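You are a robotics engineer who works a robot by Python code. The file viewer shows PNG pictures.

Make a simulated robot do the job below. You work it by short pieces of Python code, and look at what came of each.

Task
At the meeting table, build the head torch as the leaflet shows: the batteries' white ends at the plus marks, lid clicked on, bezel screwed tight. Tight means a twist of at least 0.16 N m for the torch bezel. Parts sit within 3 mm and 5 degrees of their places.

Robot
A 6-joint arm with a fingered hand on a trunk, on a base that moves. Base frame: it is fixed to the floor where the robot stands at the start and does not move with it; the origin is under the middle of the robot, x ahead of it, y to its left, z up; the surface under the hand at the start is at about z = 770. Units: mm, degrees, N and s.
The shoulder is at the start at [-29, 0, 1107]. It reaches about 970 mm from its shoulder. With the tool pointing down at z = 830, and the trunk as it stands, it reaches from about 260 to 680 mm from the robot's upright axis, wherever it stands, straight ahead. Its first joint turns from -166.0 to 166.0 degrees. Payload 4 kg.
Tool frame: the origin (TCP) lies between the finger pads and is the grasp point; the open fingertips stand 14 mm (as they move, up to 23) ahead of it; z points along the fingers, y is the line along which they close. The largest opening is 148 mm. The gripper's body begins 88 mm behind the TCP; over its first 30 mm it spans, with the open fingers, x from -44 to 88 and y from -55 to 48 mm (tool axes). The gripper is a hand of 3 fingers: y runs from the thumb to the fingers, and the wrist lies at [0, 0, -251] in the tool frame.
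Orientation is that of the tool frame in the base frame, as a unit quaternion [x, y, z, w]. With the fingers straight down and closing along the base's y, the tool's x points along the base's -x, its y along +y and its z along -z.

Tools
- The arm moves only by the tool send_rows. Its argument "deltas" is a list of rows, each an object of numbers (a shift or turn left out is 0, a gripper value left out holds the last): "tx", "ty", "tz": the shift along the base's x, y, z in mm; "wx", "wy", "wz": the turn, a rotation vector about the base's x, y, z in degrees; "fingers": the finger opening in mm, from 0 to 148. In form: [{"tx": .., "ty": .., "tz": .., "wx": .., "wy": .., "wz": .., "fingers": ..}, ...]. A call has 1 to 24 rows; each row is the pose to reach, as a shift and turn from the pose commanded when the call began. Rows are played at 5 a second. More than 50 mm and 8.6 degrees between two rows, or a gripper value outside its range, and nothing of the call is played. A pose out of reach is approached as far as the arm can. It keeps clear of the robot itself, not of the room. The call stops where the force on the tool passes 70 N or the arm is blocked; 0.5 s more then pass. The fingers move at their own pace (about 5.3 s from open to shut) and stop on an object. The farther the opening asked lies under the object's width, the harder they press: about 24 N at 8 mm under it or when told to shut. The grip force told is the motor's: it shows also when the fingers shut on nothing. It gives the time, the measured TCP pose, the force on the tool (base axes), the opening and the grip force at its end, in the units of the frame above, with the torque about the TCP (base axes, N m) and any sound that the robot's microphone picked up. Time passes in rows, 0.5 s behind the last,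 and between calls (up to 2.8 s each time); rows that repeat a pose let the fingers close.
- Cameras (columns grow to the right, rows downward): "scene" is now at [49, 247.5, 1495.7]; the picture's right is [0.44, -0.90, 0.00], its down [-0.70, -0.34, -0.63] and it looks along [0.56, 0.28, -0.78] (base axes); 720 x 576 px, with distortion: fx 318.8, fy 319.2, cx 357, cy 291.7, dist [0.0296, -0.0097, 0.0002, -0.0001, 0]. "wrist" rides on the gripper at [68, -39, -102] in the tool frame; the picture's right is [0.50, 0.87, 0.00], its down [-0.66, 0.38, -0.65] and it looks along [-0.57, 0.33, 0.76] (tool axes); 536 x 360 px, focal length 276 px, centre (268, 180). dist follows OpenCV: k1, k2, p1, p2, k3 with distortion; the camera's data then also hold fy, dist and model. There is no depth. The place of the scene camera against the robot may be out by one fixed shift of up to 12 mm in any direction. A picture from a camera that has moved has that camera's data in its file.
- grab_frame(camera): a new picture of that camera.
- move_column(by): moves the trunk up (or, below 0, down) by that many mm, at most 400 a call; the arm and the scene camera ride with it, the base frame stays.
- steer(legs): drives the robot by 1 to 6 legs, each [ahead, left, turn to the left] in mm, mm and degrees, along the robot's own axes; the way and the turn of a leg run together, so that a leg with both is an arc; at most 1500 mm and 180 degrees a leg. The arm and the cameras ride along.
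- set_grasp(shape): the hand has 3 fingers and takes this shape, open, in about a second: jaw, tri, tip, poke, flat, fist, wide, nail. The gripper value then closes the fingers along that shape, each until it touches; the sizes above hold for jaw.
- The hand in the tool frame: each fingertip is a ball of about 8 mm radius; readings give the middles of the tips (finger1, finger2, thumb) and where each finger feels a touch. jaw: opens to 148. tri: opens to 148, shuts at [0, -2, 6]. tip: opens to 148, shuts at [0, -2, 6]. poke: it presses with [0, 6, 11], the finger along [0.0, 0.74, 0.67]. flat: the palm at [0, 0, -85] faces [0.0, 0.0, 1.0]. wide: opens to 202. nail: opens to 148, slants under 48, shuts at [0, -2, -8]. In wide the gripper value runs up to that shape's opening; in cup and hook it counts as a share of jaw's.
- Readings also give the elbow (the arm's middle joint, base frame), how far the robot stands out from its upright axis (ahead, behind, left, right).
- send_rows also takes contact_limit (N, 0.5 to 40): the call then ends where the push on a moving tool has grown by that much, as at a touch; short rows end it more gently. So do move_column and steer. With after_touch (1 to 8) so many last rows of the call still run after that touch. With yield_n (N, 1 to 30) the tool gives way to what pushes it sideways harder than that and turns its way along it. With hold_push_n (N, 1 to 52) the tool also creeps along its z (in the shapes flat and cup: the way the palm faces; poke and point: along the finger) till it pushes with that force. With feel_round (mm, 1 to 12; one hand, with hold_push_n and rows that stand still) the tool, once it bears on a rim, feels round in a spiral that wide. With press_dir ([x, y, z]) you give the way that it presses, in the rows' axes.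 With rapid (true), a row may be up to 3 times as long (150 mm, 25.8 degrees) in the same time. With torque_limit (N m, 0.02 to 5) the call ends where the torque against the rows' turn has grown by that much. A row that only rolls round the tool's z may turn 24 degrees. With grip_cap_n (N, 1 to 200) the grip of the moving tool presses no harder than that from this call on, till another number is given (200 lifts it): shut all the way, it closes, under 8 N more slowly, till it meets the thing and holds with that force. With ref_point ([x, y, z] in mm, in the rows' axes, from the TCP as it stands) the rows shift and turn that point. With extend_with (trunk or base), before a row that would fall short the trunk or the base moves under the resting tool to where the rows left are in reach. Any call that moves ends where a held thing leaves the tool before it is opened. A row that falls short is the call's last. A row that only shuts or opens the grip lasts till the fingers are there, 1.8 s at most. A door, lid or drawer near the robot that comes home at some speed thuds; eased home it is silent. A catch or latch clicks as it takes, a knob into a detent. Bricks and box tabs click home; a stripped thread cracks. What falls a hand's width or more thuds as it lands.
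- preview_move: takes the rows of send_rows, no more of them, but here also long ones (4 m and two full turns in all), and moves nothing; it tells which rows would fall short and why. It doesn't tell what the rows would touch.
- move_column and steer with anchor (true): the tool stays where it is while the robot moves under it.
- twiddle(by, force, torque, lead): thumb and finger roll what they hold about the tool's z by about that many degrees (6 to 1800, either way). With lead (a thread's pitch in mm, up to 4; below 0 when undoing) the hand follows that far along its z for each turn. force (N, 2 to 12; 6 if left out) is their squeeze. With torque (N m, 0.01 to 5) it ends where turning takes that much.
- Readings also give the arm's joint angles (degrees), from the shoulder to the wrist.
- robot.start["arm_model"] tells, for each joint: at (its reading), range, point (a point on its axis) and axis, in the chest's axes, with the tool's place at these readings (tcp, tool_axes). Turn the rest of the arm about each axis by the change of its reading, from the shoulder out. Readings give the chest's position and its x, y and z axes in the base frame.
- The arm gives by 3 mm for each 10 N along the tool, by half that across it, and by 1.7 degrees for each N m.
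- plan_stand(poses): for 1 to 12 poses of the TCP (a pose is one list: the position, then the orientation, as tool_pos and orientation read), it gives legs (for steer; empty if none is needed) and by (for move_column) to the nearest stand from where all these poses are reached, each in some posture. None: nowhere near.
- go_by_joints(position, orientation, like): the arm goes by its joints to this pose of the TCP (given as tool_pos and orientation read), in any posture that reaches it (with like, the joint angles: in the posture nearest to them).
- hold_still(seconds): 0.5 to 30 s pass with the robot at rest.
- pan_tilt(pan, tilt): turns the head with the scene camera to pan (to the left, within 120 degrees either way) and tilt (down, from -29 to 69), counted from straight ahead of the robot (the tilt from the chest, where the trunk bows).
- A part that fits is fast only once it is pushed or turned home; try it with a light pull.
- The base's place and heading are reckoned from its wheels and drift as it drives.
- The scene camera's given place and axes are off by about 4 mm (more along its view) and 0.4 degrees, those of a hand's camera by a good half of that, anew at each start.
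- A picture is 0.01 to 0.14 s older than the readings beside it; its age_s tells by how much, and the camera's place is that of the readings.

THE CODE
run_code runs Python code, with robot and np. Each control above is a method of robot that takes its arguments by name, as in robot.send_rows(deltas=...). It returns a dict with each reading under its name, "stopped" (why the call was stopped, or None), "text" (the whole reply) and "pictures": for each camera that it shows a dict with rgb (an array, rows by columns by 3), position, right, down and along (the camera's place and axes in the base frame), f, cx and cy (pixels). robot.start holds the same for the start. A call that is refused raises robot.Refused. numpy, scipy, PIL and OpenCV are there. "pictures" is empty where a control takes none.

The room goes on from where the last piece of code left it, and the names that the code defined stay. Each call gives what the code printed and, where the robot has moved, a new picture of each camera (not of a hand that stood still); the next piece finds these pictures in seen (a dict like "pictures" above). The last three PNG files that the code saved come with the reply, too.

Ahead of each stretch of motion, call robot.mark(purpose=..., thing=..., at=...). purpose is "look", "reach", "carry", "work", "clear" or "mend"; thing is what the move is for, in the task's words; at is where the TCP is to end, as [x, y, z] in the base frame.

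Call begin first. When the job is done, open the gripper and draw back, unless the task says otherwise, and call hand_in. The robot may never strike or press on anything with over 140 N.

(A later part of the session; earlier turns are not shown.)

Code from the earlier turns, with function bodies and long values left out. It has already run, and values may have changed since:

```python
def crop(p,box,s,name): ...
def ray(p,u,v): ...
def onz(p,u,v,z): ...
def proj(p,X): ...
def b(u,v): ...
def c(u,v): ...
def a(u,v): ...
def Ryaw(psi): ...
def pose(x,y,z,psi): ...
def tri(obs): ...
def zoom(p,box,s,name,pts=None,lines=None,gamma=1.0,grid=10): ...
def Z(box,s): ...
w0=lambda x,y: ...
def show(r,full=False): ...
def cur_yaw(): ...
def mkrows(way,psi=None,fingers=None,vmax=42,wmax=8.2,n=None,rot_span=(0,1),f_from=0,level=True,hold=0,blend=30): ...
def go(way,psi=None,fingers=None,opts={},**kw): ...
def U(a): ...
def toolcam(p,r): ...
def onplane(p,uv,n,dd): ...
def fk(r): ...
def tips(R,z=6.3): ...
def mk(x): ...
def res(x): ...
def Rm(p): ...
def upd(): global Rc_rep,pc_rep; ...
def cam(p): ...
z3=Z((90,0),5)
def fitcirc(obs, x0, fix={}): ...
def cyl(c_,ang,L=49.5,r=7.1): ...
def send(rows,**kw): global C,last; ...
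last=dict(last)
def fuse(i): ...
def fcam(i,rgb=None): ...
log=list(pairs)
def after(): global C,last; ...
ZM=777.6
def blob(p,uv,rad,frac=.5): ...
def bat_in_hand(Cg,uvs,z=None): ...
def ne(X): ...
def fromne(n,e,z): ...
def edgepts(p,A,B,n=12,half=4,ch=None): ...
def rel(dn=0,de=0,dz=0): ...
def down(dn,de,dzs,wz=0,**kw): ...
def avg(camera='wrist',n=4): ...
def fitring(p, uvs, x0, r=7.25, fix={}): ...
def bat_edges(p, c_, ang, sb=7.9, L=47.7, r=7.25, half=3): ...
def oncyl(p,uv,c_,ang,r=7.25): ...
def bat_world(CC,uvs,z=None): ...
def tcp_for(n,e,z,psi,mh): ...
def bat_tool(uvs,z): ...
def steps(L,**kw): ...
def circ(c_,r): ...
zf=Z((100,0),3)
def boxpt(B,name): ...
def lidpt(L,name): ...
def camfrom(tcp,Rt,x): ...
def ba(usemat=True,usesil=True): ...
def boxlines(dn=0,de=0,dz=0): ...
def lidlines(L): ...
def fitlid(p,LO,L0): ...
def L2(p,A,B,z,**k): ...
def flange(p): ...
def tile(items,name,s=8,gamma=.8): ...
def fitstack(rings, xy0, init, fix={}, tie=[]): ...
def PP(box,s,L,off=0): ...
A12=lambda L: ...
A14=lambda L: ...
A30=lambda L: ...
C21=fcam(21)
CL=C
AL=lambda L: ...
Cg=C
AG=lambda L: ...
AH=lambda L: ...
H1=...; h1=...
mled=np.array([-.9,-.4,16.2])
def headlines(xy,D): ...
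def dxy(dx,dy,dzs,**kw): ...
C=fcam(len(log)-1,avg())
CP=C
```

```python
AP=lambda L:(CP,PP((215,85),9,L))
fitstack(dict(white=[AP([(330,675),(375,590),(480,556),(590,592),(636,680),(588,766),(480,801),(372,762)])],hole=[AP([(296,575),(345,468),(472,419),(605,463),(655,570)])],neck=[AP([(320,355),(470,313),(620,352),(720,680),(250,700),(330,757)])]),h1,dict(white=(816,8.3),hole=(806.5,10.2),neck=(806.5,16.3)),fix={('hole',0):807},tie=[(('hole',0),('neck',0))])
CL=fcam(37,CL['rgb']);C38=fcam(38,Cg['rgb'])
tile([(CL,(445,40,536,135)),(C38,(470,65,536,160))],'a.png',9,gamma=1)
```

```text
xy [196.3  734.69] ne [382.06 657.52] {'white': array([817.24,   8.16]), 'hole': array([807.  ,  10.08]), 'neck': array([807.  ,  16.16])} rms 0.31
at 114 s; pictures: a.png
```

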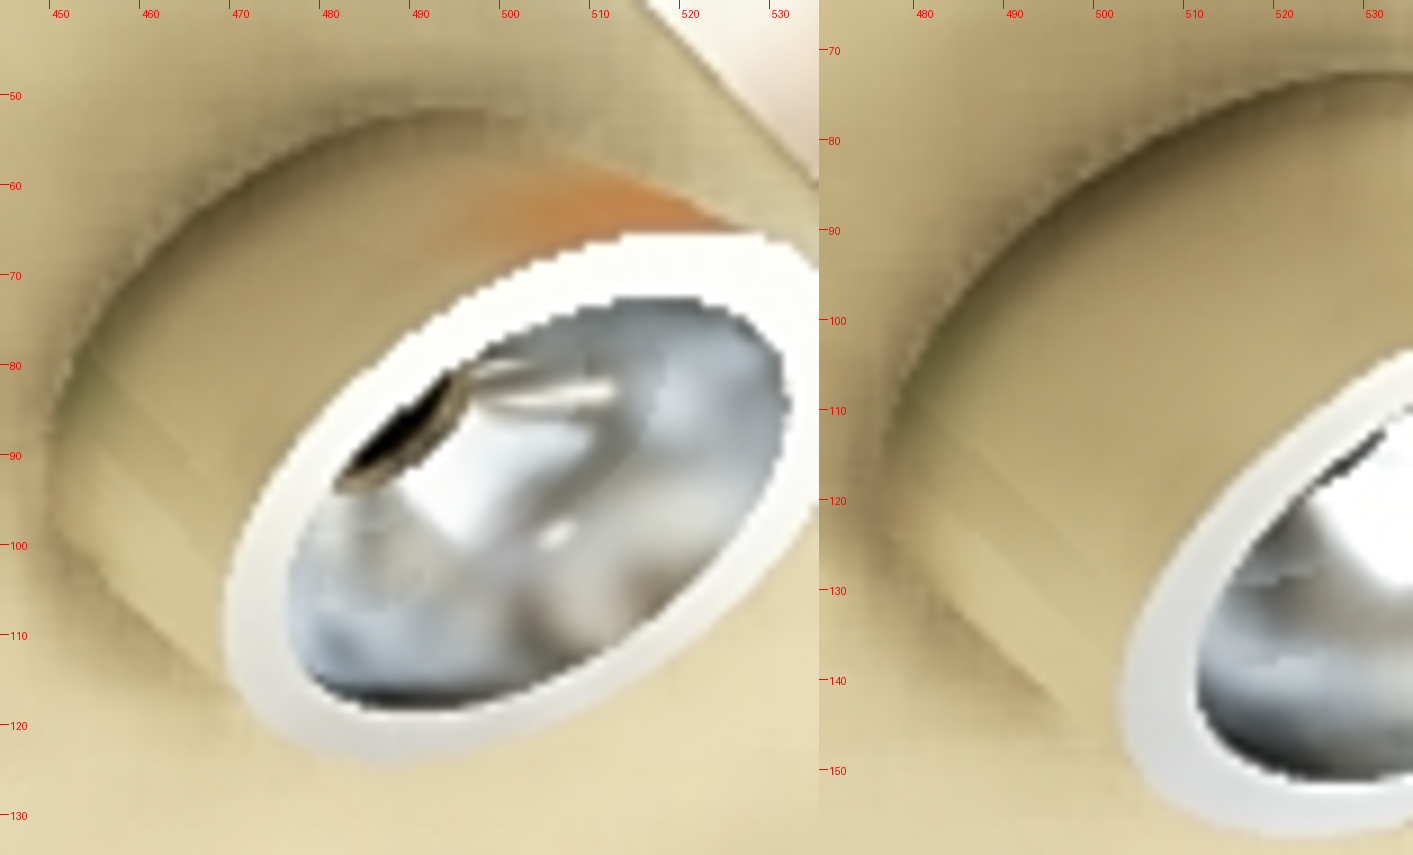

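```python
A1=lambda L:(CL,PP((445,40),9,L));A2=lambda L:(C38,PP((470,65),9,L,819))
RR=dict(top=[A1([(222,610),(300,430),(480,290),(680,232),(800,255),(260,725),(385,765),(570,722),(760,590)]),A2([(1118,690),(1190,520),(1400,355),(1165,795),(1310,835)])],
 inn=[A1([(287,600),(340,465),(520,340),(660,296),(765,335),(790,410),(720,570),(570,678),(420,712),(315,680)])],
 base=[A1([(47,470),(110,320),(240,185),(440,108),(520,120)]),A2([(883,470),(950,330),(1100,180),(1250,98),(1380,70)])])
rxy,RD=fitstack(RR,[468,306],dict(top=(797,15),inn=(797,12),base=(ZM,15)),fix={('base',0):ZM+.2},tie=[(('top',0),('inn',0)),(('top',1),('base',1))])
robot.mark(purpose='reach',thing='reflector',at=[float(rxy[0]),float(rxy[1]),796])
p=np.array(last['tool_pos'])
rows=mkrows([[p[0],p[1],872],[rxy[0],rxy[1],872],[rxy[0],rxy[1],826]],None,48,vmax=42,hold=1,blend=26,level=False);print(len(rows))
pv=robot.preview_move(deltas=rows)['text'];print(pv)
if pv.startswith('every'): send(rows)
C=fcam(len(log)-1,avg());CR=C
zoom(C,(220,80,320,175),10,'a.png',lines=[circ([*rxy,RD[k][0]],RD[k][1]) for k in RD])
```

```text
xy [467.85 304.89] ne [531.42 171.56] {'top': array([796.8 ,  15.15]), 'inn': array([796.8 ,  11.82]), 'base': array([777.8 ,  15.15])} rms 0.5
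18
every row is in reach
fingertips at the last pose, as now bent (base frame): [[445.0, 311.0, 822.0], [485.0, 321.0, 822.0], [475.0, 282.0, 821.0]]
pos [465.1, 304.7, 828.0] ypr [15.29 -0.13  0.1 ] F [0.1, -0.3, -0.2] T [0.01, 0.0, -0.01] w 47.8 gf 0.1 stop None
    fingertips: [[27.9, 16.0, 5.8], [-28.0, 16.4, 5.9], [-0.4, -32.8, 5.7]]
    joint angles: [7.2, 34.0, 0.0, 107.4, 2.3, 29.9, -99.1]
    joints allow a turn about the tool's z of: [270.0, -70.0]
    fused [465.61 303.69 827.03] [15.33 -0.22  0.05] cam [466.34 303.26 827.24] fk [465.75 303.5  827.12] # 45
at 118 s; pictures: scene, wrist, a.png
```

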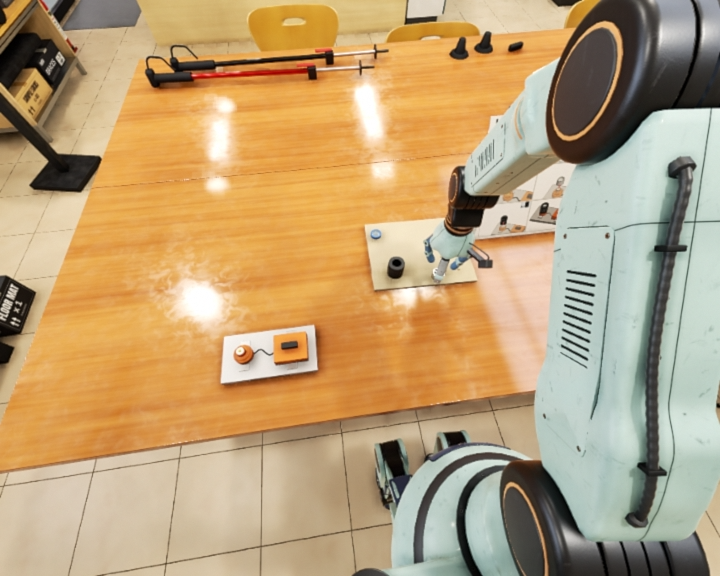

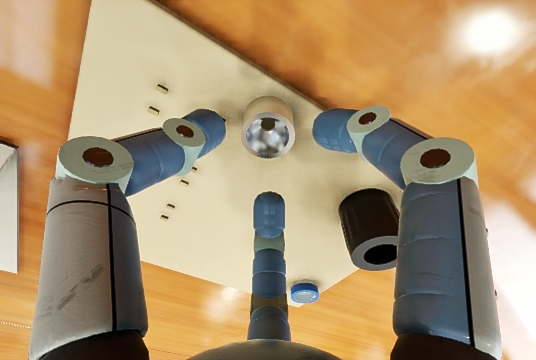

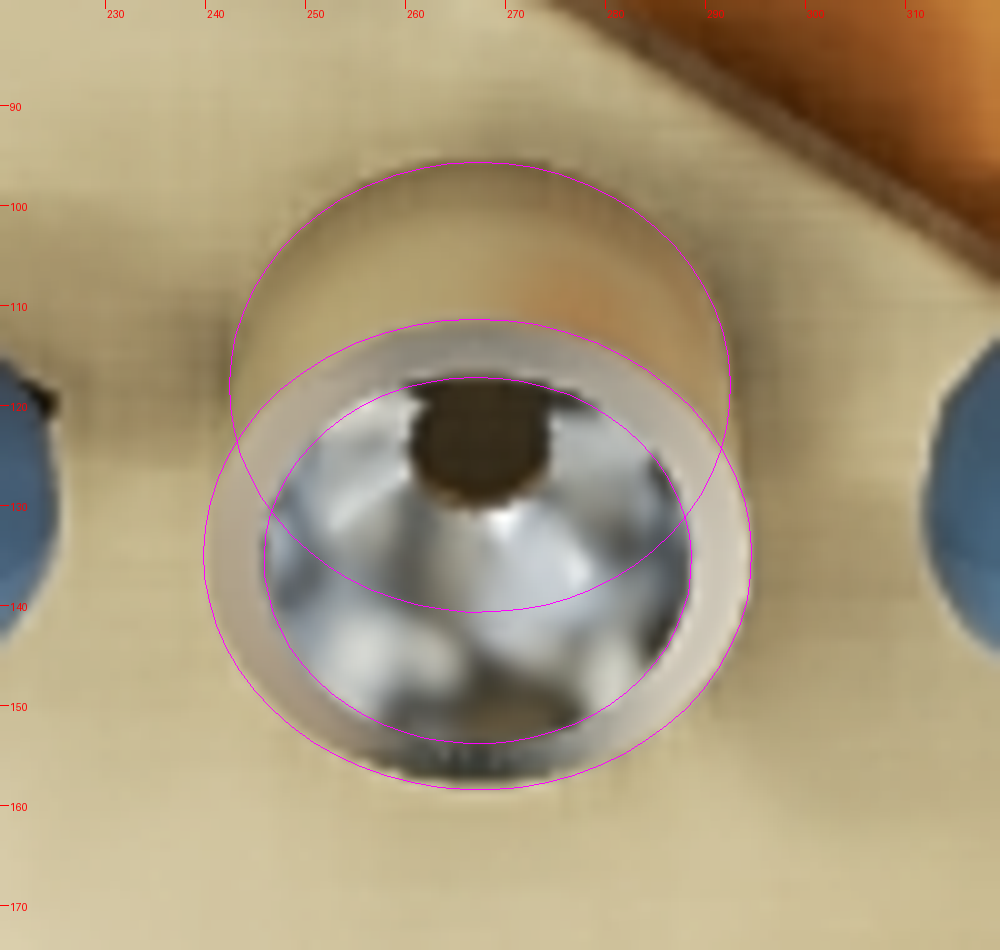

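```python
p=np.array(last['tool_pos']);t=np.r_[p[:2]+.8*(rxy-[.15,.15]-p[:2]),795.4]
rows=mkrows([t],None,vmax=10,level=False)
rows+=[dict(rows[-1])]+[dict(rows[-1],fingers=20) for i in range(2)]
send(rows,grip_cap_n=10)
C=fcam(len(log)-1,avg());Cg=C;ig=len(log)-1
zoom(C,(215,105,320,210),9,'a.png')
```

```text
pos [470.5, 305.9, 795.8] ypr [15.29 -0.45 -0.06] F [0.3, -0.9, 0.4] T [0.01, -0.05, 0.03] w 28.4 gf 10.4 stop None
    mean force: [0.15, -0.16, 0.1]
    fingertips: [[17.7, 9.8, 5.0], [-17.0, 9.9, 4.6], [0.5, -19.4, 5.7]]
    touch: [[12.6, 7.4, 5.0], [-13.4, 7.9, 6.0], [-0.1, -13.5, 5.8]]
    joint angles: [7.1, 38.3, 0.0, 105.9, 2.5, 27.0, -99.2]
    joints allow a turn about the tool's z of: [270.0, -70.0]
    fused [470.16 305.1  795.21] [15.3  -0.46 -0.04] cam [470.18 305.43 795.03] fk [470.18 304.51 795.64] # 46
at 120 s; pictures: scene, wrist, a.png
```

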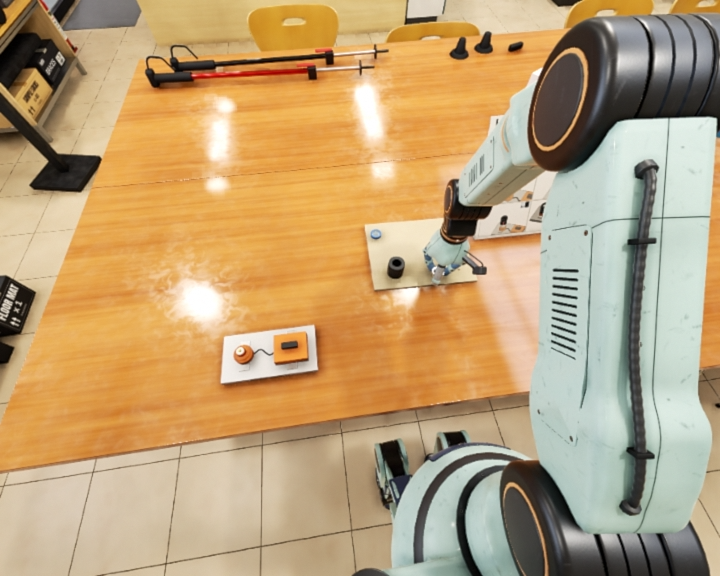

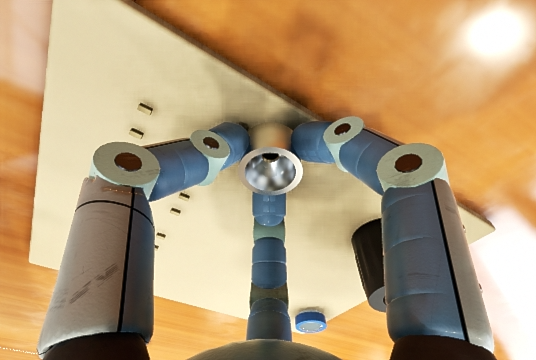

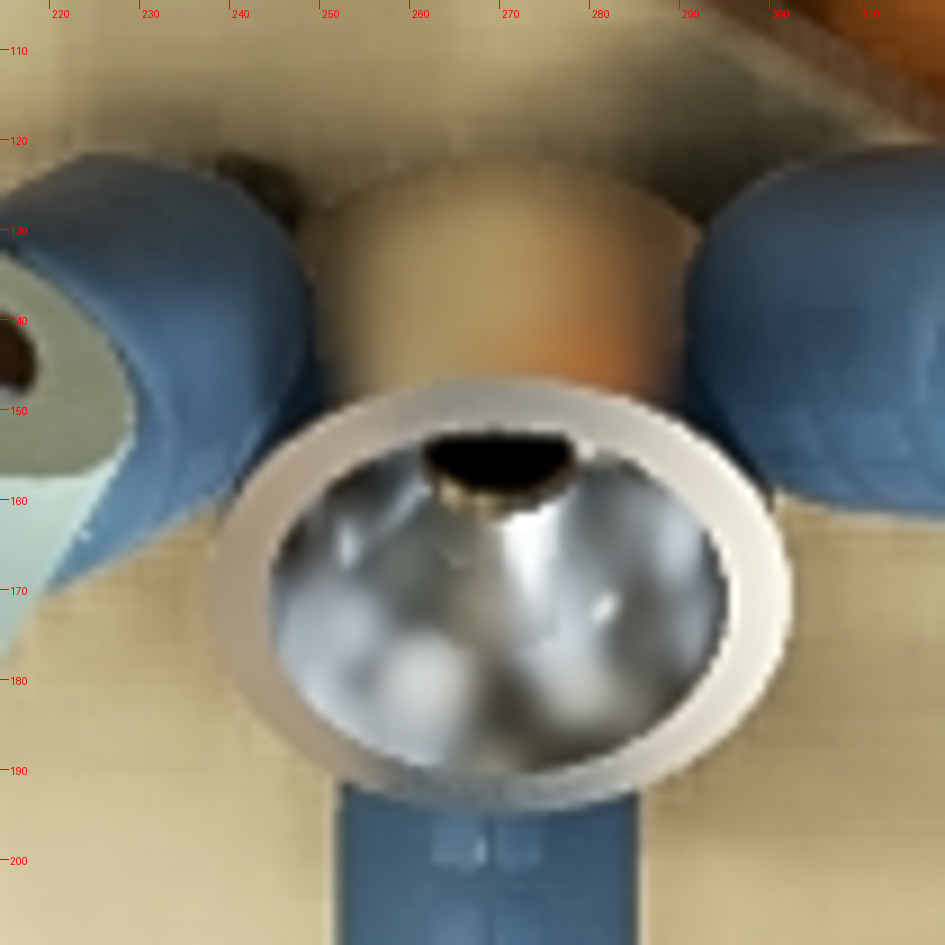

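```python
AG=lambda L:(Cg,PP((215,105),9,L))
gxy,GD=fitstack(dict(top=[AG([(207,590),(295,435),(500,376),(710,440),(793,595),(705,750),(500,812),(295,750)])],inn=[AG([(270,595),(340,470),(500,429),(665,475),(730,598),(660,725),(500,774),(335,720)])],base=[AG([(310,215),(400,170),(490,156),(600,174),(690,226)])]),[470,305],RD,fix={('base',0):ZM+.2},tie=[(('top',0),('inn',0)),(('top',1),('base',1))])
mr=Cg['Rt'].T@(np.r_[gxy,ZM+.2]-Cg['tcp']);print(mr)
t=np.r_[196.4,734.6,820.5]-Cg['Rt']@mr;print(t)
robot.mark(purpose='carry',thing='reflector over the LED',at=[float(t[0]),float(t[1]),824.5])
p=np.array(last['tool_pos'])
rows=mkrows([[p[0],p[1],880],[t[0]+1,t[1],880],t+[1,0,0]],None,vmax=42,hold=1,blend=24,level=False);print(len(rows))
pv=robot.preview_move(deltas=rows)['text'];print(pv)
if pv.startswith('every'): send(rows)
C=fcam(len(log)-1,avg())
zoom(C,(215,70,320,205),8,'a.png',lines=headlines(h1,H1)[2:])
print('refl',C['tcp']+C['Rt']@mr)
```

```text
xy [470.2  306.16] ne [534.02 172.17] {'top': array([798.09,  14.73]), 'inn': array([798.09,  11.65]), 'base': array([777.8 ,  14.73])} rms 0.32
[-0.18  1.03 17.41]
[196.36 733.54 837.91]
18
every row is in reach
fingertips at the last pose, as now bent (base frame): [[177.0, 740.0, 833.0], [211.0, 749.0, 834.0], [202.0, 716.0, 834.0]]
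pos [197.0, 735.2, 837.3] ypr [15.29 -0.44 -0.17] F [-0.5, 0.1, 0.0] T [0.01, -0.01, -0.01] w 27.9 gf 10.4 stop None
    fingertips: [[17.7, 9.8, 5.0], [-17.0, 9.9, 4.6], [0.5, -19.4, 5.7]]
    touch: [[13.0, 7.7, 4.5], [-13.1, 7.7, 5.8], [0.0, -14.3, 4.8]]
    joint angles: [-51.7, 41.5, 0.0, 94.8, -11.2, 38.8, -29.8]
    joints allow a turn about the tool's z of: [200.0, -140.0]
    fused [196.22 734.6  837.  ] [15.3  -0.37 -0.14] cam [195.47 734.86 836.32] fk [196.7  734.09 837.72] # 47
refl [196.24 735.63 819.58]
at 124 s; pictures: scene, wrist, a.png
```

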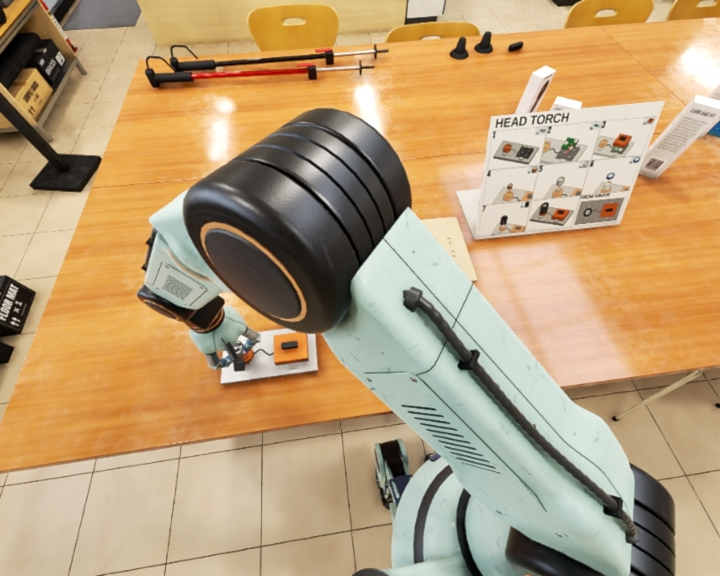

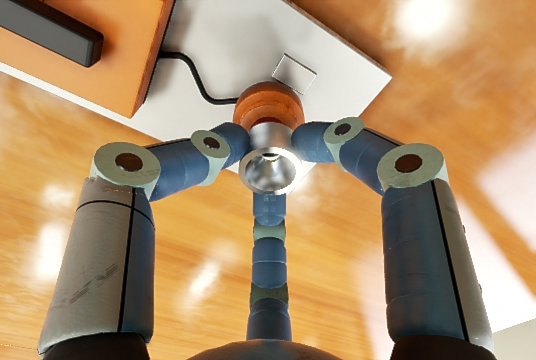

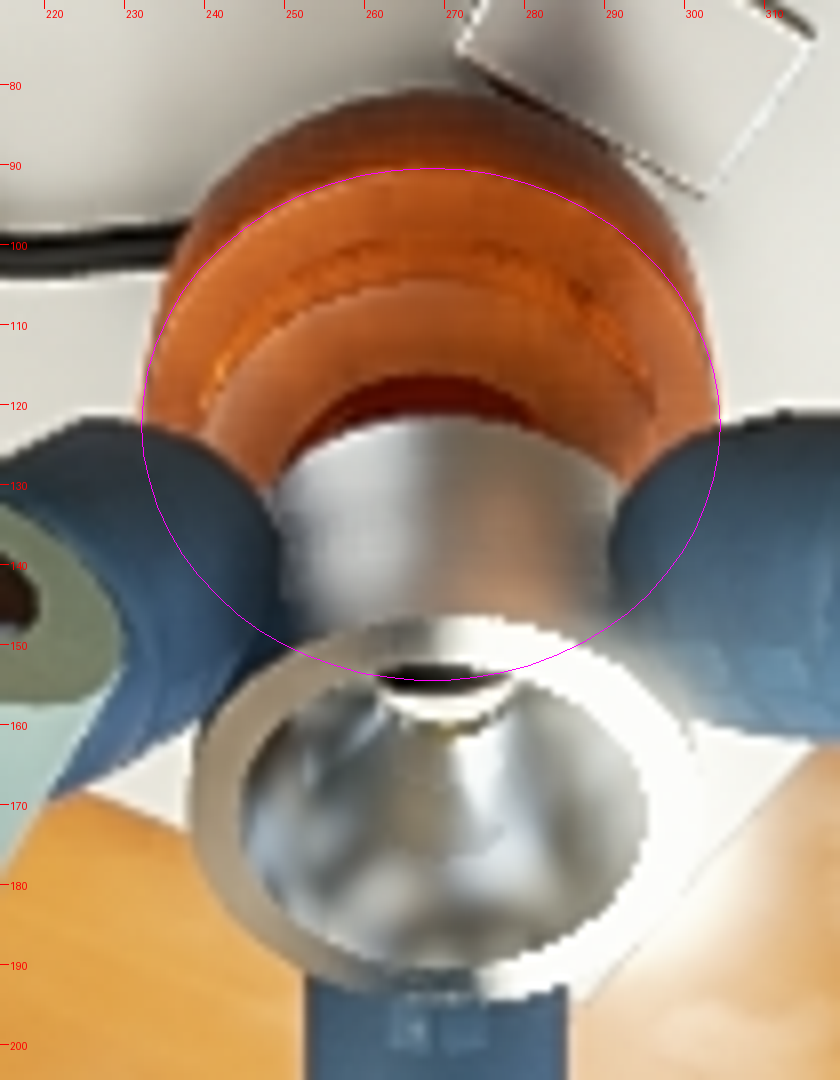

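```python
CQ=C;AQ=lambda L:(CQ,PP((215,70),8,L))
hq,HQ=fitstack(dict(neck=[AQ([(205,415),(290,318),(430,277),(570,318),(655,420)])],sh=[AQ([(141,410),(170,315),(280,207),(430,168),(585,210),(690,320),(720,415)])],hole=[AQ([(295,445),(350,395),(430,374),(510,398)])]),h1,dict(neck=(807,16.2),sh=(799,20.5),hole=(807,10.1)),fix={('neck',0):807,('hole',0):807,('sh',0):799})
gq,GQ=fitstack(dict(top=[AQ([(186,800),(260,668),(445,615),(630,672),(625,945),(445,998),(262,945)])],inn=[AQ([(240,805),(302,697),(445,660),(590,700),(649,812),(587,922),(445,967),(298,918)])],base=[AQ([(280,472),(350,430),(440,414),(540,432),(620,482)])]),h1,dict(top=(840,14.7),inn=(840,11.6),base=(819.6,14.7)),fix={('base',0):819.6},tie=[(('top',0),('inn',0)),(('top',1),('base',1))])
print(hq-gq)
```

```text
xy [196.42 734.21] ne [382.05 657.02] {'neck': array([807.  ,  16.53]), 'sh': array([799. ,  20.4]), 'hole': array([807.  ,   9.92])} rms 0.2
xy [195.89 735.27] ne [381.81 658.19] {'top': array([840.4 ,  14.47]), 'inn': array([840.4 ,  11.56]), 'base': array([819.6 ,  14.47])} rms 0.29
[ 0.54 -1.06]
at 124 s; pictures: none, as the robot has not moved
```

```python
dxy(.3,-.95,[0,.8,1.8,3,4.5,6.5,8.5,10.5,12,13,14,15],contact_limit=3.5)
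C=fcam(len(log)-1,avg())
zoom(C,(215,70,320,205),8,'a.png',gamma=.8)
print('refl',C['tcp']+C['Rt']@mr)
```

```text
pos [198.6, 733.4, 828.5] ypr [15.29 -0.45 -0.06] F [1.0, -1.0, 2.5] T [0.0, -0.04, 0.03] w 27.8 gf 10.4 stop stopped in row 10: the force on the tool changed by as much as was asked; the commanded pose now lies on the row's line, as far along as the tool got
    fingertips: [[17.7, 9.8, 5.0], [-17.0, 9.9, 4.6], [0.5, -19.4, 5.7]]
    touch: [[12.8, 7.8, 4.6], [-13.1, 8.1, 5.8], [0.1, -14.5, 4.2]]
    joint angles: [-51.5, 42.2, 0.0, 95.1, -11.5, 37.6, -29.8]
    joints allow a turn about the tool's z of: [200.0, -140.0]
    stopped in row 10: the force on the tool changed by as much as was asked; the commanded pose now lies on the row's line, as far along as the tool got
    fused [197.6  733.02 829.06] [15.33 -0.46 -0.02] cam [197.93 732.62 829.37] fk [197.36 732.97 829.74] # 48
refl [197.63 734.09 811.65]
at 126 s; pictures: scene, wrist, a.png
```

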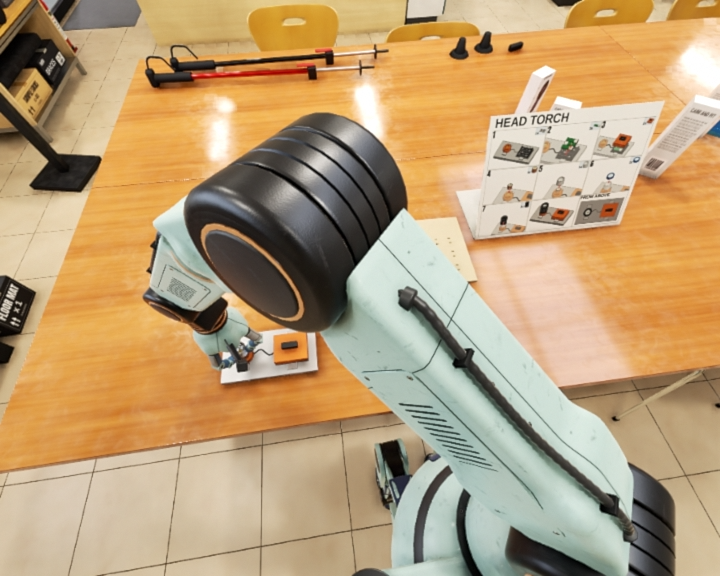

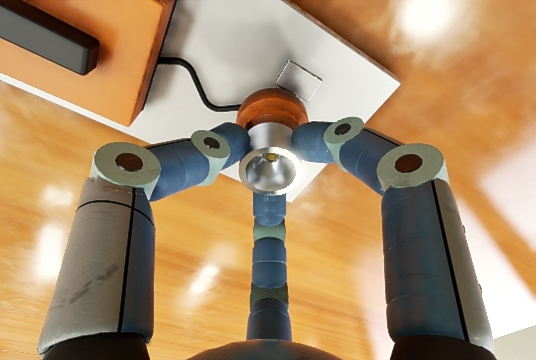

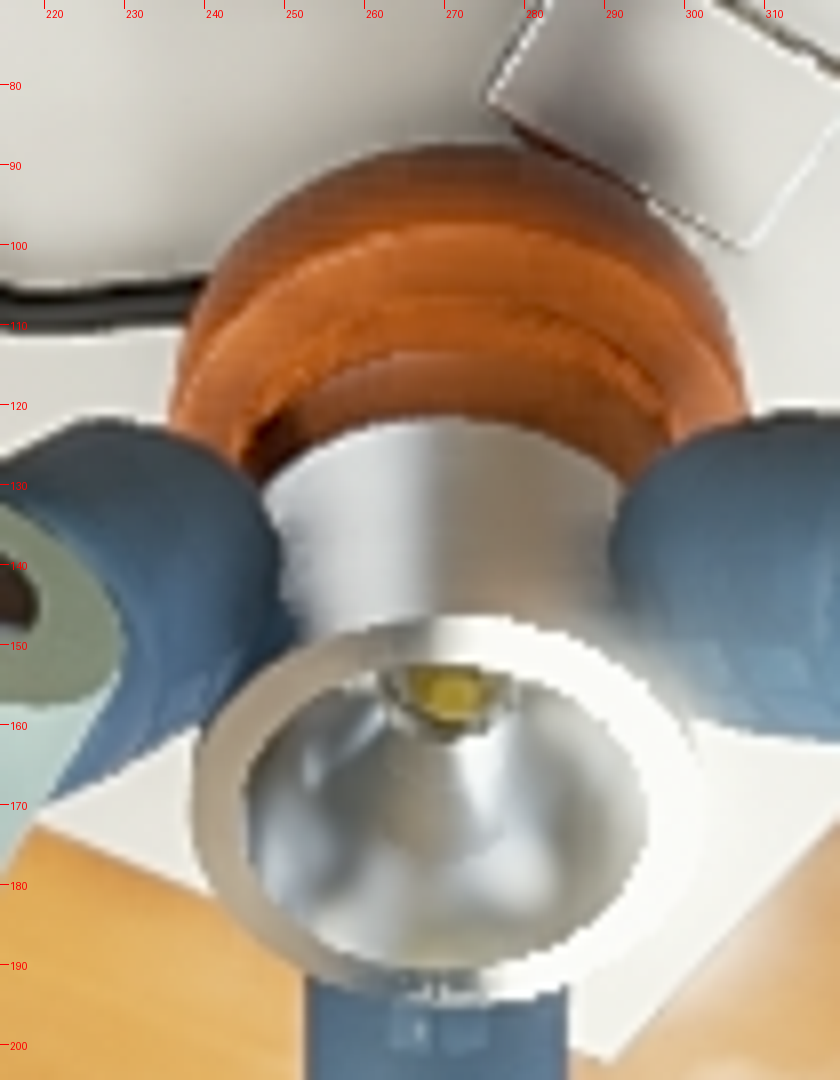

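```python
CQ=C
hq,HQ=fitstack(dict(neck=[AQ([(300,408),(380,362),(465,351),(560,368),(640,425)])],sh=[AQ([(172,412),(230,315),(330,248),(465,221),(600,250),(700,325),(746,410)])]),h1,dict(neck=(807,16.2),sh=(799,20.5)),fix={('neck',0):807,('sh',0):799,('sh',1):20.45,('neck',1):16.4})
d=hq-(C['tcp']+C['Rt']@mr)[:2];print(d)
robot.mark(purpose='work',thing='seat the reflector',at=[196.6,733.6,828.5])
d=d*.55
send([dict(tx=d[0],ty=d[1],tz=.5)]+[dict(tx=d[0],ty=d[1],tz=z) for z in(-1,-2,-2)])
C=fcam(len(log)-1,avg())
zoom(C,(215,70,320,205),8,'a.png',gamma=.8)
print('refl',C['tcp']+C['Rt']@mr)
```

```text
xy [196.64 734.42] ne [382.32 657.18] {'neck': array([807.  ,  16.39]), 'sh': array([799.  ,  20.46])} rms 0.57
[-0.99  0.33]
pos [196.8, 734.3, 829.0] ypr [15.29 -0.57 -0.08] F [0.2, -0.5, 3.9] T [0.01, -0.02, 0.01] w 27.9 gf 9.8 stop None
    fingertips: [[17.7, 9.8, 5.0], [-17.0, 9.9, 4.6], [0.5, -19.4, 5.7]]
    touch: [[13.6, 8.1, 4.2], [-12.5, 7.8, 5.6], [-0.1, -14.2, 5.0]]
    joint angles: [-51.6, 42.4, 0.0, 95.0, -11.5, 37.6, -29.7]
    joints allow a turn about the tool's z of: [200.0, -140.0]
    fused [196.35 733.86 828.59] [15.32 -0.49 -0.05] cam [196.77 734.61 829.27] fk [196.31 733.14 828.56] # 49
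refl [196.4  734.92 811.18]
at 127 s; pictures: scene, wrist, a.png
```

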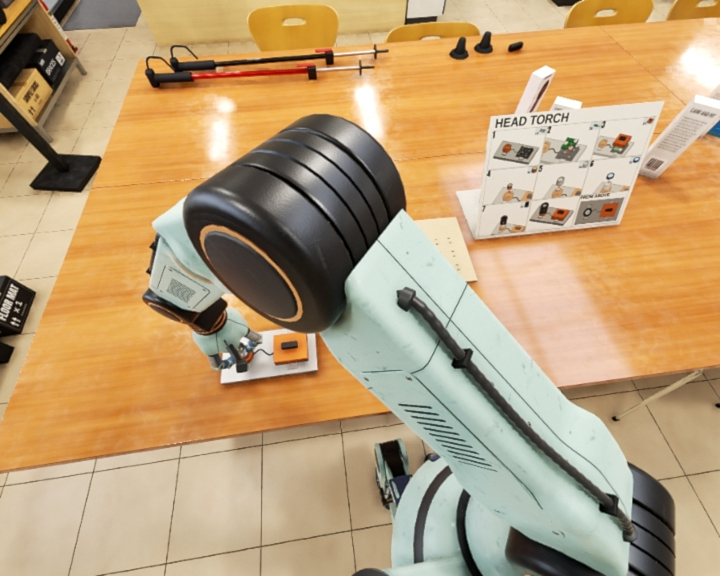

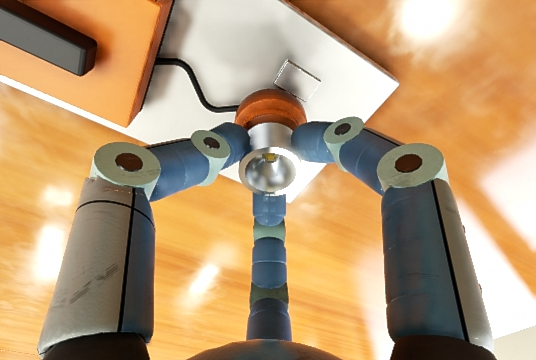

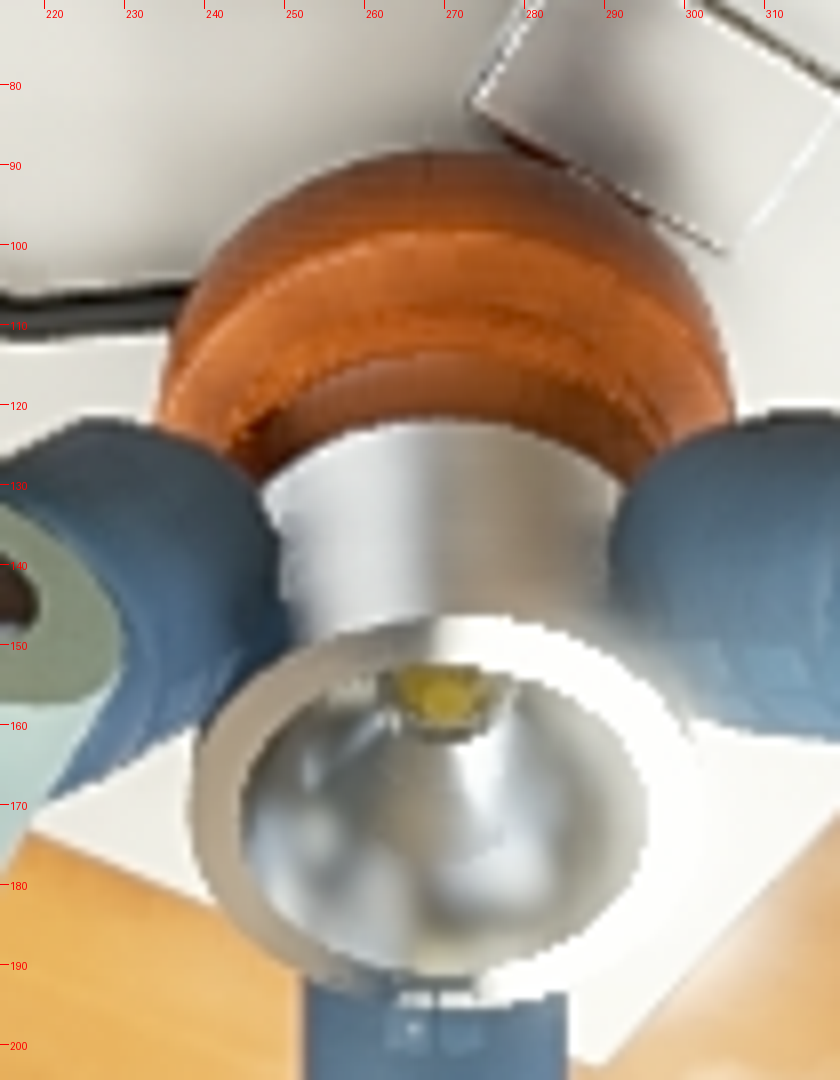

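```python
C45=fcam(45,CR['rgb']);C46=fcam(46,Cg['rgb']);C3=fcam(2)
tile([(C45,(283,272,328,314)),(C46,(288,300,333,342)),(C3,(232,156,277,201))],'a.png',11,gamma=.8)
tile([(C45,(330,180,410,280)),(C46,(345,210,400,320))],'b.png',9,gamma=.5)
```

```text
at 127 s; pictures: a.png, b.png
```

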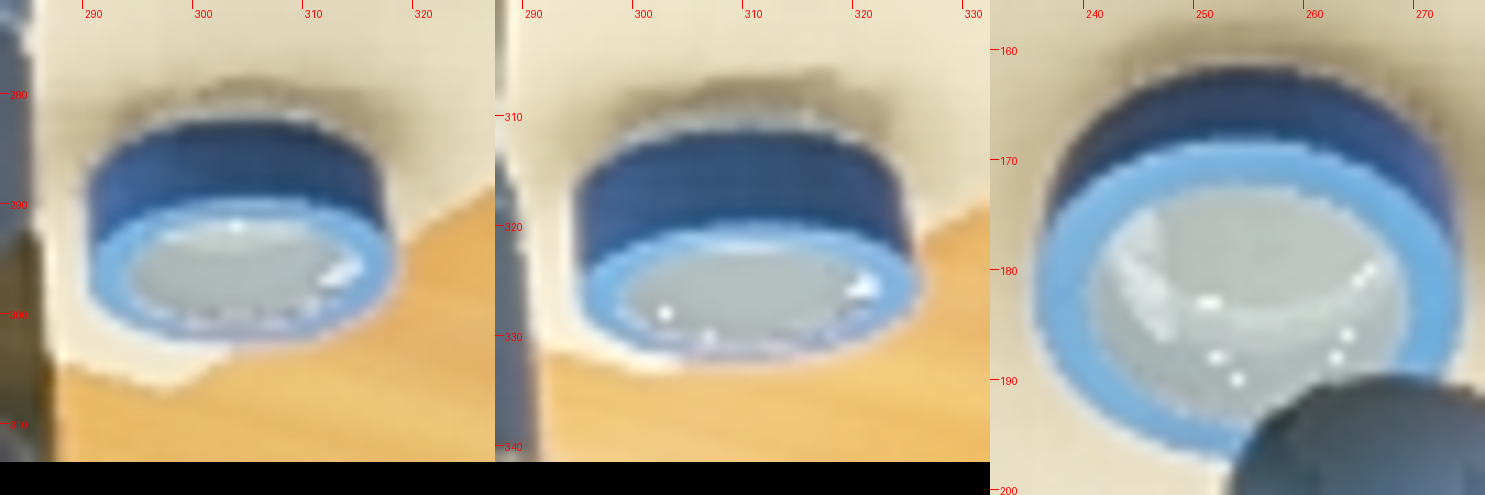

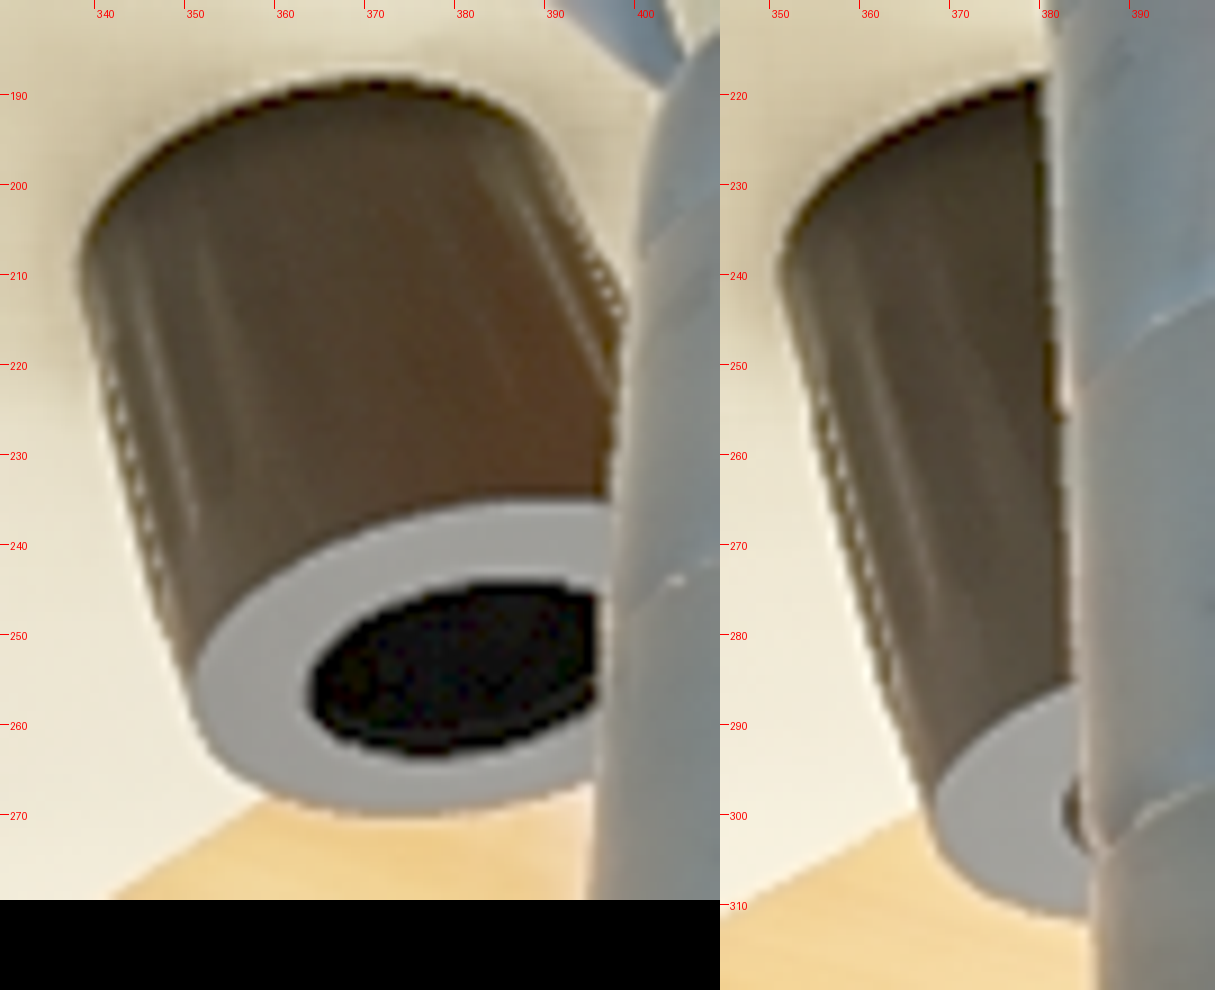

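```python
B1=lambda L:(C45,PP((283,272),11,L));B2=lambda L:(C46,PP((288,300),11,L,495));B3=lambda L:(C3,PP((232,156),11,L,990))
NR=dict(top=[B1([(86,275),(140,218),(245,197),(360,220),(400,270),(350,327),(240,349),(130,325)]),B2([(578,298),(640,243),(750,221),(870,240),(922,292),(860,345),(745,365),(630,345)]),B3([(1033,295),(1095,183),(1245,139),(1405,187),(1466,300),(1095,412),(1200,458)])],
 bot=[B1([(92,175),(150,133),(240,117),(330,135),(378,175)]),B2([(577,190),(640,145),(740,126),(840,142),(895,185)]),B3([(1055,175),(1130,95),(1250,65),(1380,100),(1448,180)])])
nxy,ND=fitstack(NR,[584,478],dict(top=(790,15),bot=(782,15)),tie=[(('top',1),('bot',1))])
B4=lambda L:(C45,PP((330,180),9,L));B5=lambda L:(C46,PP((345,210),9,L,720))
C4=fcam(3)
ZR=dict(top=[B4([(191,690),(280,570),(420,510),(560,496),(240,780),(400,820),(570,785)]),B5([(933,815),(990,730),(1070,683),(975,890),(1070,919)]),(C3,[z3(*q) for q in [(58,5),(120,115),(220,200),(370,243),(480,213),(560,125),(586,10)]]),(C4,[z3(*q) for q in [(3,218),(100,310),(220,372),(335,389),(480,342),(565,243),(596,100)]]),(C21,[zf(*q) for q in [(620,2),(680,42),(745,57),(820,38),(876,2)]])],
 inn=[B4([(305,695),(380,610),(520,577),(430,762),(560,727)]),(C4,[z3(*q) for q in [(30,10),(130,180),(300,260),(420,205),(455,90)]])],
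 base=[B4([(79,260),(150,152),(260,92),(390,74),(520,118)]),B5([(780,255),(860,148),(1030,76)])])
zxy,ZD=fitstack(ZR,[470,414],dict(top=(820,21),inn=(820,12),base=(ZM,21)),tie=[(('top',1),('base',1)),(('top',0),('inn',0))])
```

```text
xy [583.67 477.12] ne [688.34 307.4 ] {'top': array([788.32,  14.96]), 'bot': array([780.4 ,  14.95])} rms 0.34
xy [467.84 414.83] ne [560.24 277.66] {'top': array([819.61,  21.16]), 'inn': array([819.61,  12.44]), 'base': array([776.77,  21.16])} rms 0.97
at 127 s; pictures: none, as the robot has not moved
```

```python
robot.mark(purpose='clear',thing='reflector',at=[196.4,734,858])
send([dict(tz=1,fingers=38),dict(tz=1.5,fingers=46),dict(tz=8),dict(tz=19),dict(tz=31)])
CRef=fcam(len(log)-1,avg());iRef=len(log)-1
zoom(CRef,(215,55,320,175),8,'b.png',gamma=.9)
robot.mark(purpose='reach',thing='lens',at=[583.7,477.1,793])
p=np.array(last['tool_pos'])
rows=mkrows([[p[0]+15,p[1]-10,885],[583.7,477.1,865],[583.7,477.1,816]],None,46,vmax=42,hold=1,level=False);print(len(rows))
pv=robot.preview_move(deltas=rows)['text'];print(pv)
if pv.startswith('every'): send(rows)
C=fcam(len(log)-1,avg());CN=C
zoom(C,(225,90,315,175),11,'a.png',lines=[circ([*nxy,ND[k][0]],ND[k][1]) for k in ND])
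```

```text
pos [198.6, 735.1, 859.3] ypr [15.4  -0.45 -0.06] F [-0.4, 0.0, 0.5] T [0.01, 0.0, -0.02] w 46.8 gf 0.1 stop None
    fingertips: [[27.0, 15.8, 6.3], [-25.7, 15.3, 6.8], [0.3, -31.5, 5.0]]
    joint angles: [-51.8, 39.0, 0.0, 95.2, -10.8, 40.7, -30.4]
    joints allow a turn about the tool's z of: [200.0, -140.0]
    fused [198.06 733.98 859.11] [15.36 -0.42  0.04] cam [198.09 734.43 858.85] fk [198.13 733.   859.65] # 50
16
every row is in reach
fingertips at the last pose, as now bent (base frame): [[552.0, 485.0, 808.0], [604.0, 498.0, 809.0], [591.0, 447.0, 810.0]]
pos [584.2, 475.3, 814.9] ypr [15.29 -0.36  0.07] F [0.6, -0.8, 0.1] T [-0.02, 0.0, -0.02] w 46.4 gf 0.1 stop None
    fingertips: [[27.3, 14.5, 6.1], [-25.7, 15.3, 6.8], [0.3, -31.5, 5.0]]
    joint angles: [-6.5, 53.9, 0.0, 65.5, -1.2, 51.8, -82.9]
    joints allow a turn about the tool's z of: [250.0, -90.0]
    fused [583.18 474.62 813.89] [15.31 -0.37  0.02] cam [582.88 474.88 813.76] fk [582.98 474.43 814.11] # 51
at 133 s; pictures: scene, wrist, b.png, a.png
```

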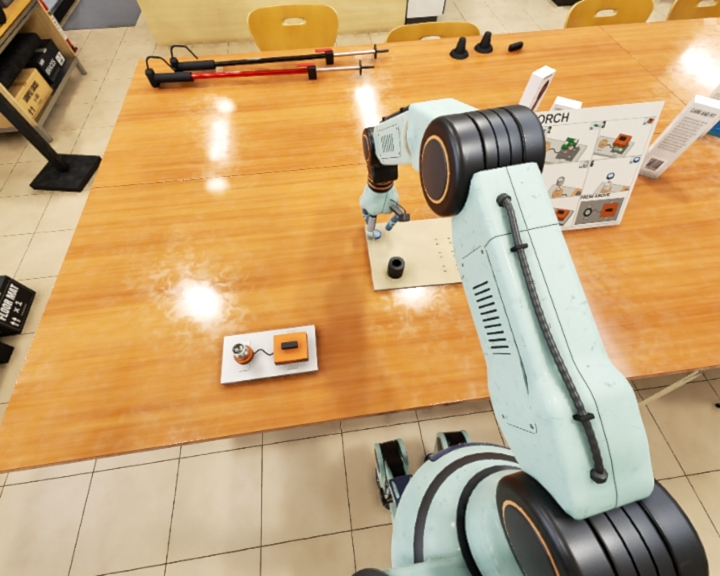

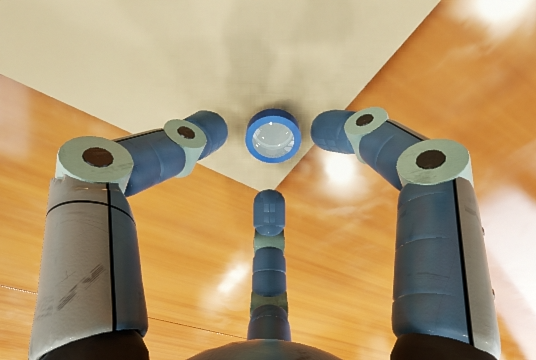

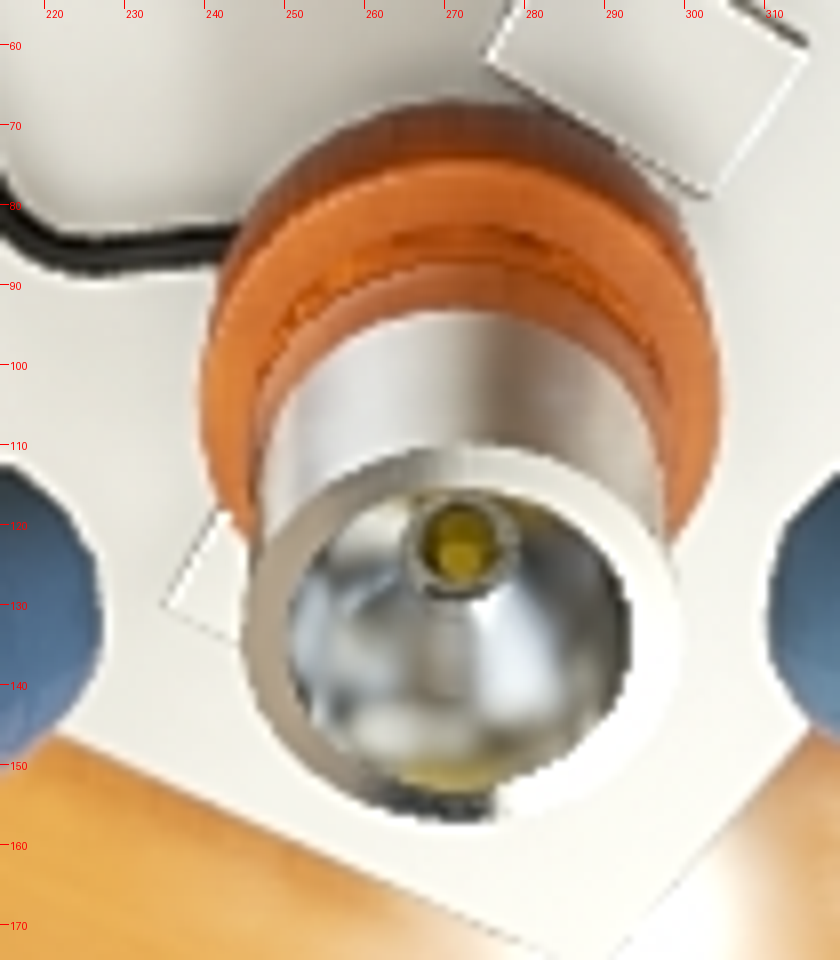

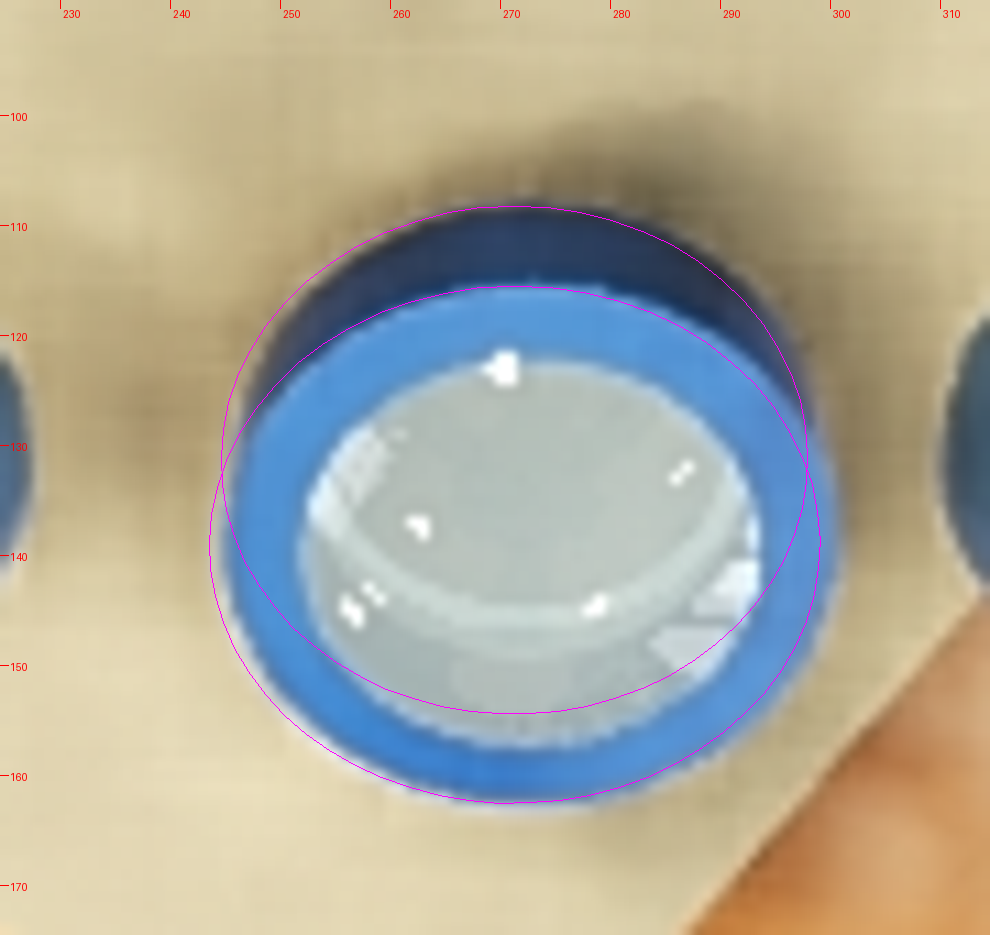

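```python
p=np.array(last['tool_pos']);d=(np.array([583.0,477.6])-p[:2])*.7
dxy(d[0],d[1],[4,9,14,18,20.5,21.5,22.3,23,23.7,24.4],contact_limit=2.5)
```

```text
pos [582.7, 479.6, 794.1] ypr [15.29 -0.36  0.07] F [-0.3, 0.3, 0.3] T [0.01, 0.0, 0.0] w 46.8 gf 0.1 stop stopped in row 8: the force on the tool changed by as much as was asked; the commanded pose now lies on the row's line, as far along as the tool got
    fingertips: [[27.3, 14.5, 6.1], [-25.7, 15.3, 6.8], [0.3, -31.5, 5.0]]
    touch: [[27.2, 13.7, 15.1], -, -]
    joint angles: [-6.8, 56.0, 0.0, 64.7, -1.3, 50.5, -82.5]
    joints allow a turn about the tool's z of: [250.0, -90.0]
    stopped in row 8: the force on the tool changed by as much as was asked; the commanded pose now lies on the row's line, as far along as the tool got
    fused [582.13 478.55 794.13] [15.31 -0.33  0.02] cam [581.77 478.56 794.36] fk [582.17 478.19 794.65] # 52
at 135 s; pictures: scene, wrist
```

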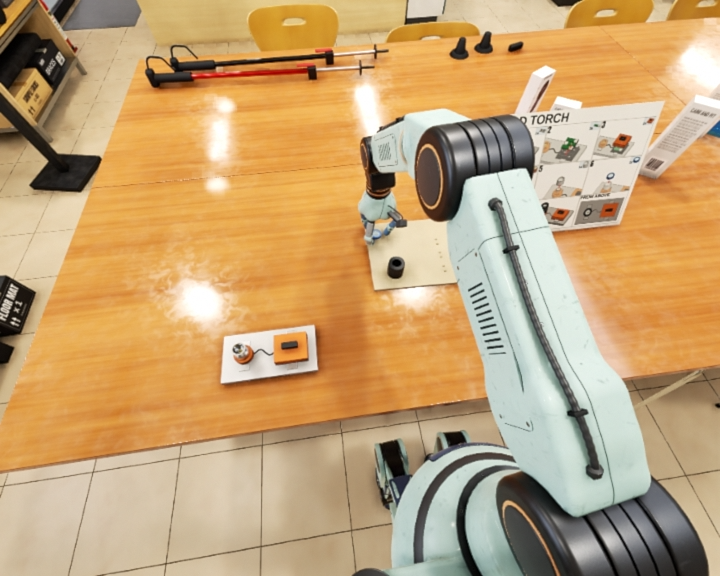

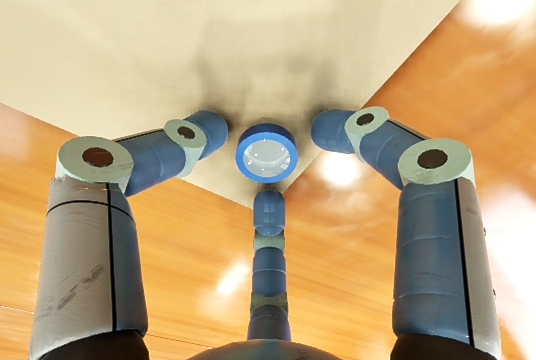

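```python
C52=C
send([dict(tx=.3,ty=-.3,fingers=20)]*4,grip_cap_n=5,hold_push_n=2)
C=fcam(len(log)-1,avg());Cg=C;ig=len(log)-1
zoom(C,(215,105,320,210),9,'a.png')
```

```text
pos [583.4, 478.9, 793.6] ypr [15.29 -0.37  0.18] F [0.1, -0.5, 2.8] T [0.02, 0.04, 0.01] w 29.3 gf 4.9 stop None
    mean force: [0.26, 0.3, 2.34]
    fingertips: [[18.3, 10.1, 4.9], [-17.0, 10.6, 5.2], [-0.5, -22.6, 3.8]]
    touch: [[15.1, 7.7, 8.3], [-11.2, 6.8, 6.3], [0.9, -15.9, 5.2]]
    joint angles: [-6.8, 56.1, 0.0, 64.7, -1.3, 50.4, -82.5]
    joints allow a turn about the tool's z of: [250.0, -90.0]
    fused [582.18 479.11 792.97] [15.31 -0.37  0.09] cam [581.12 479.7  792.66] fk [582.2  479.07 793.4 ] # 53
at 137 s; pictures: scene, wrist, a.png
```

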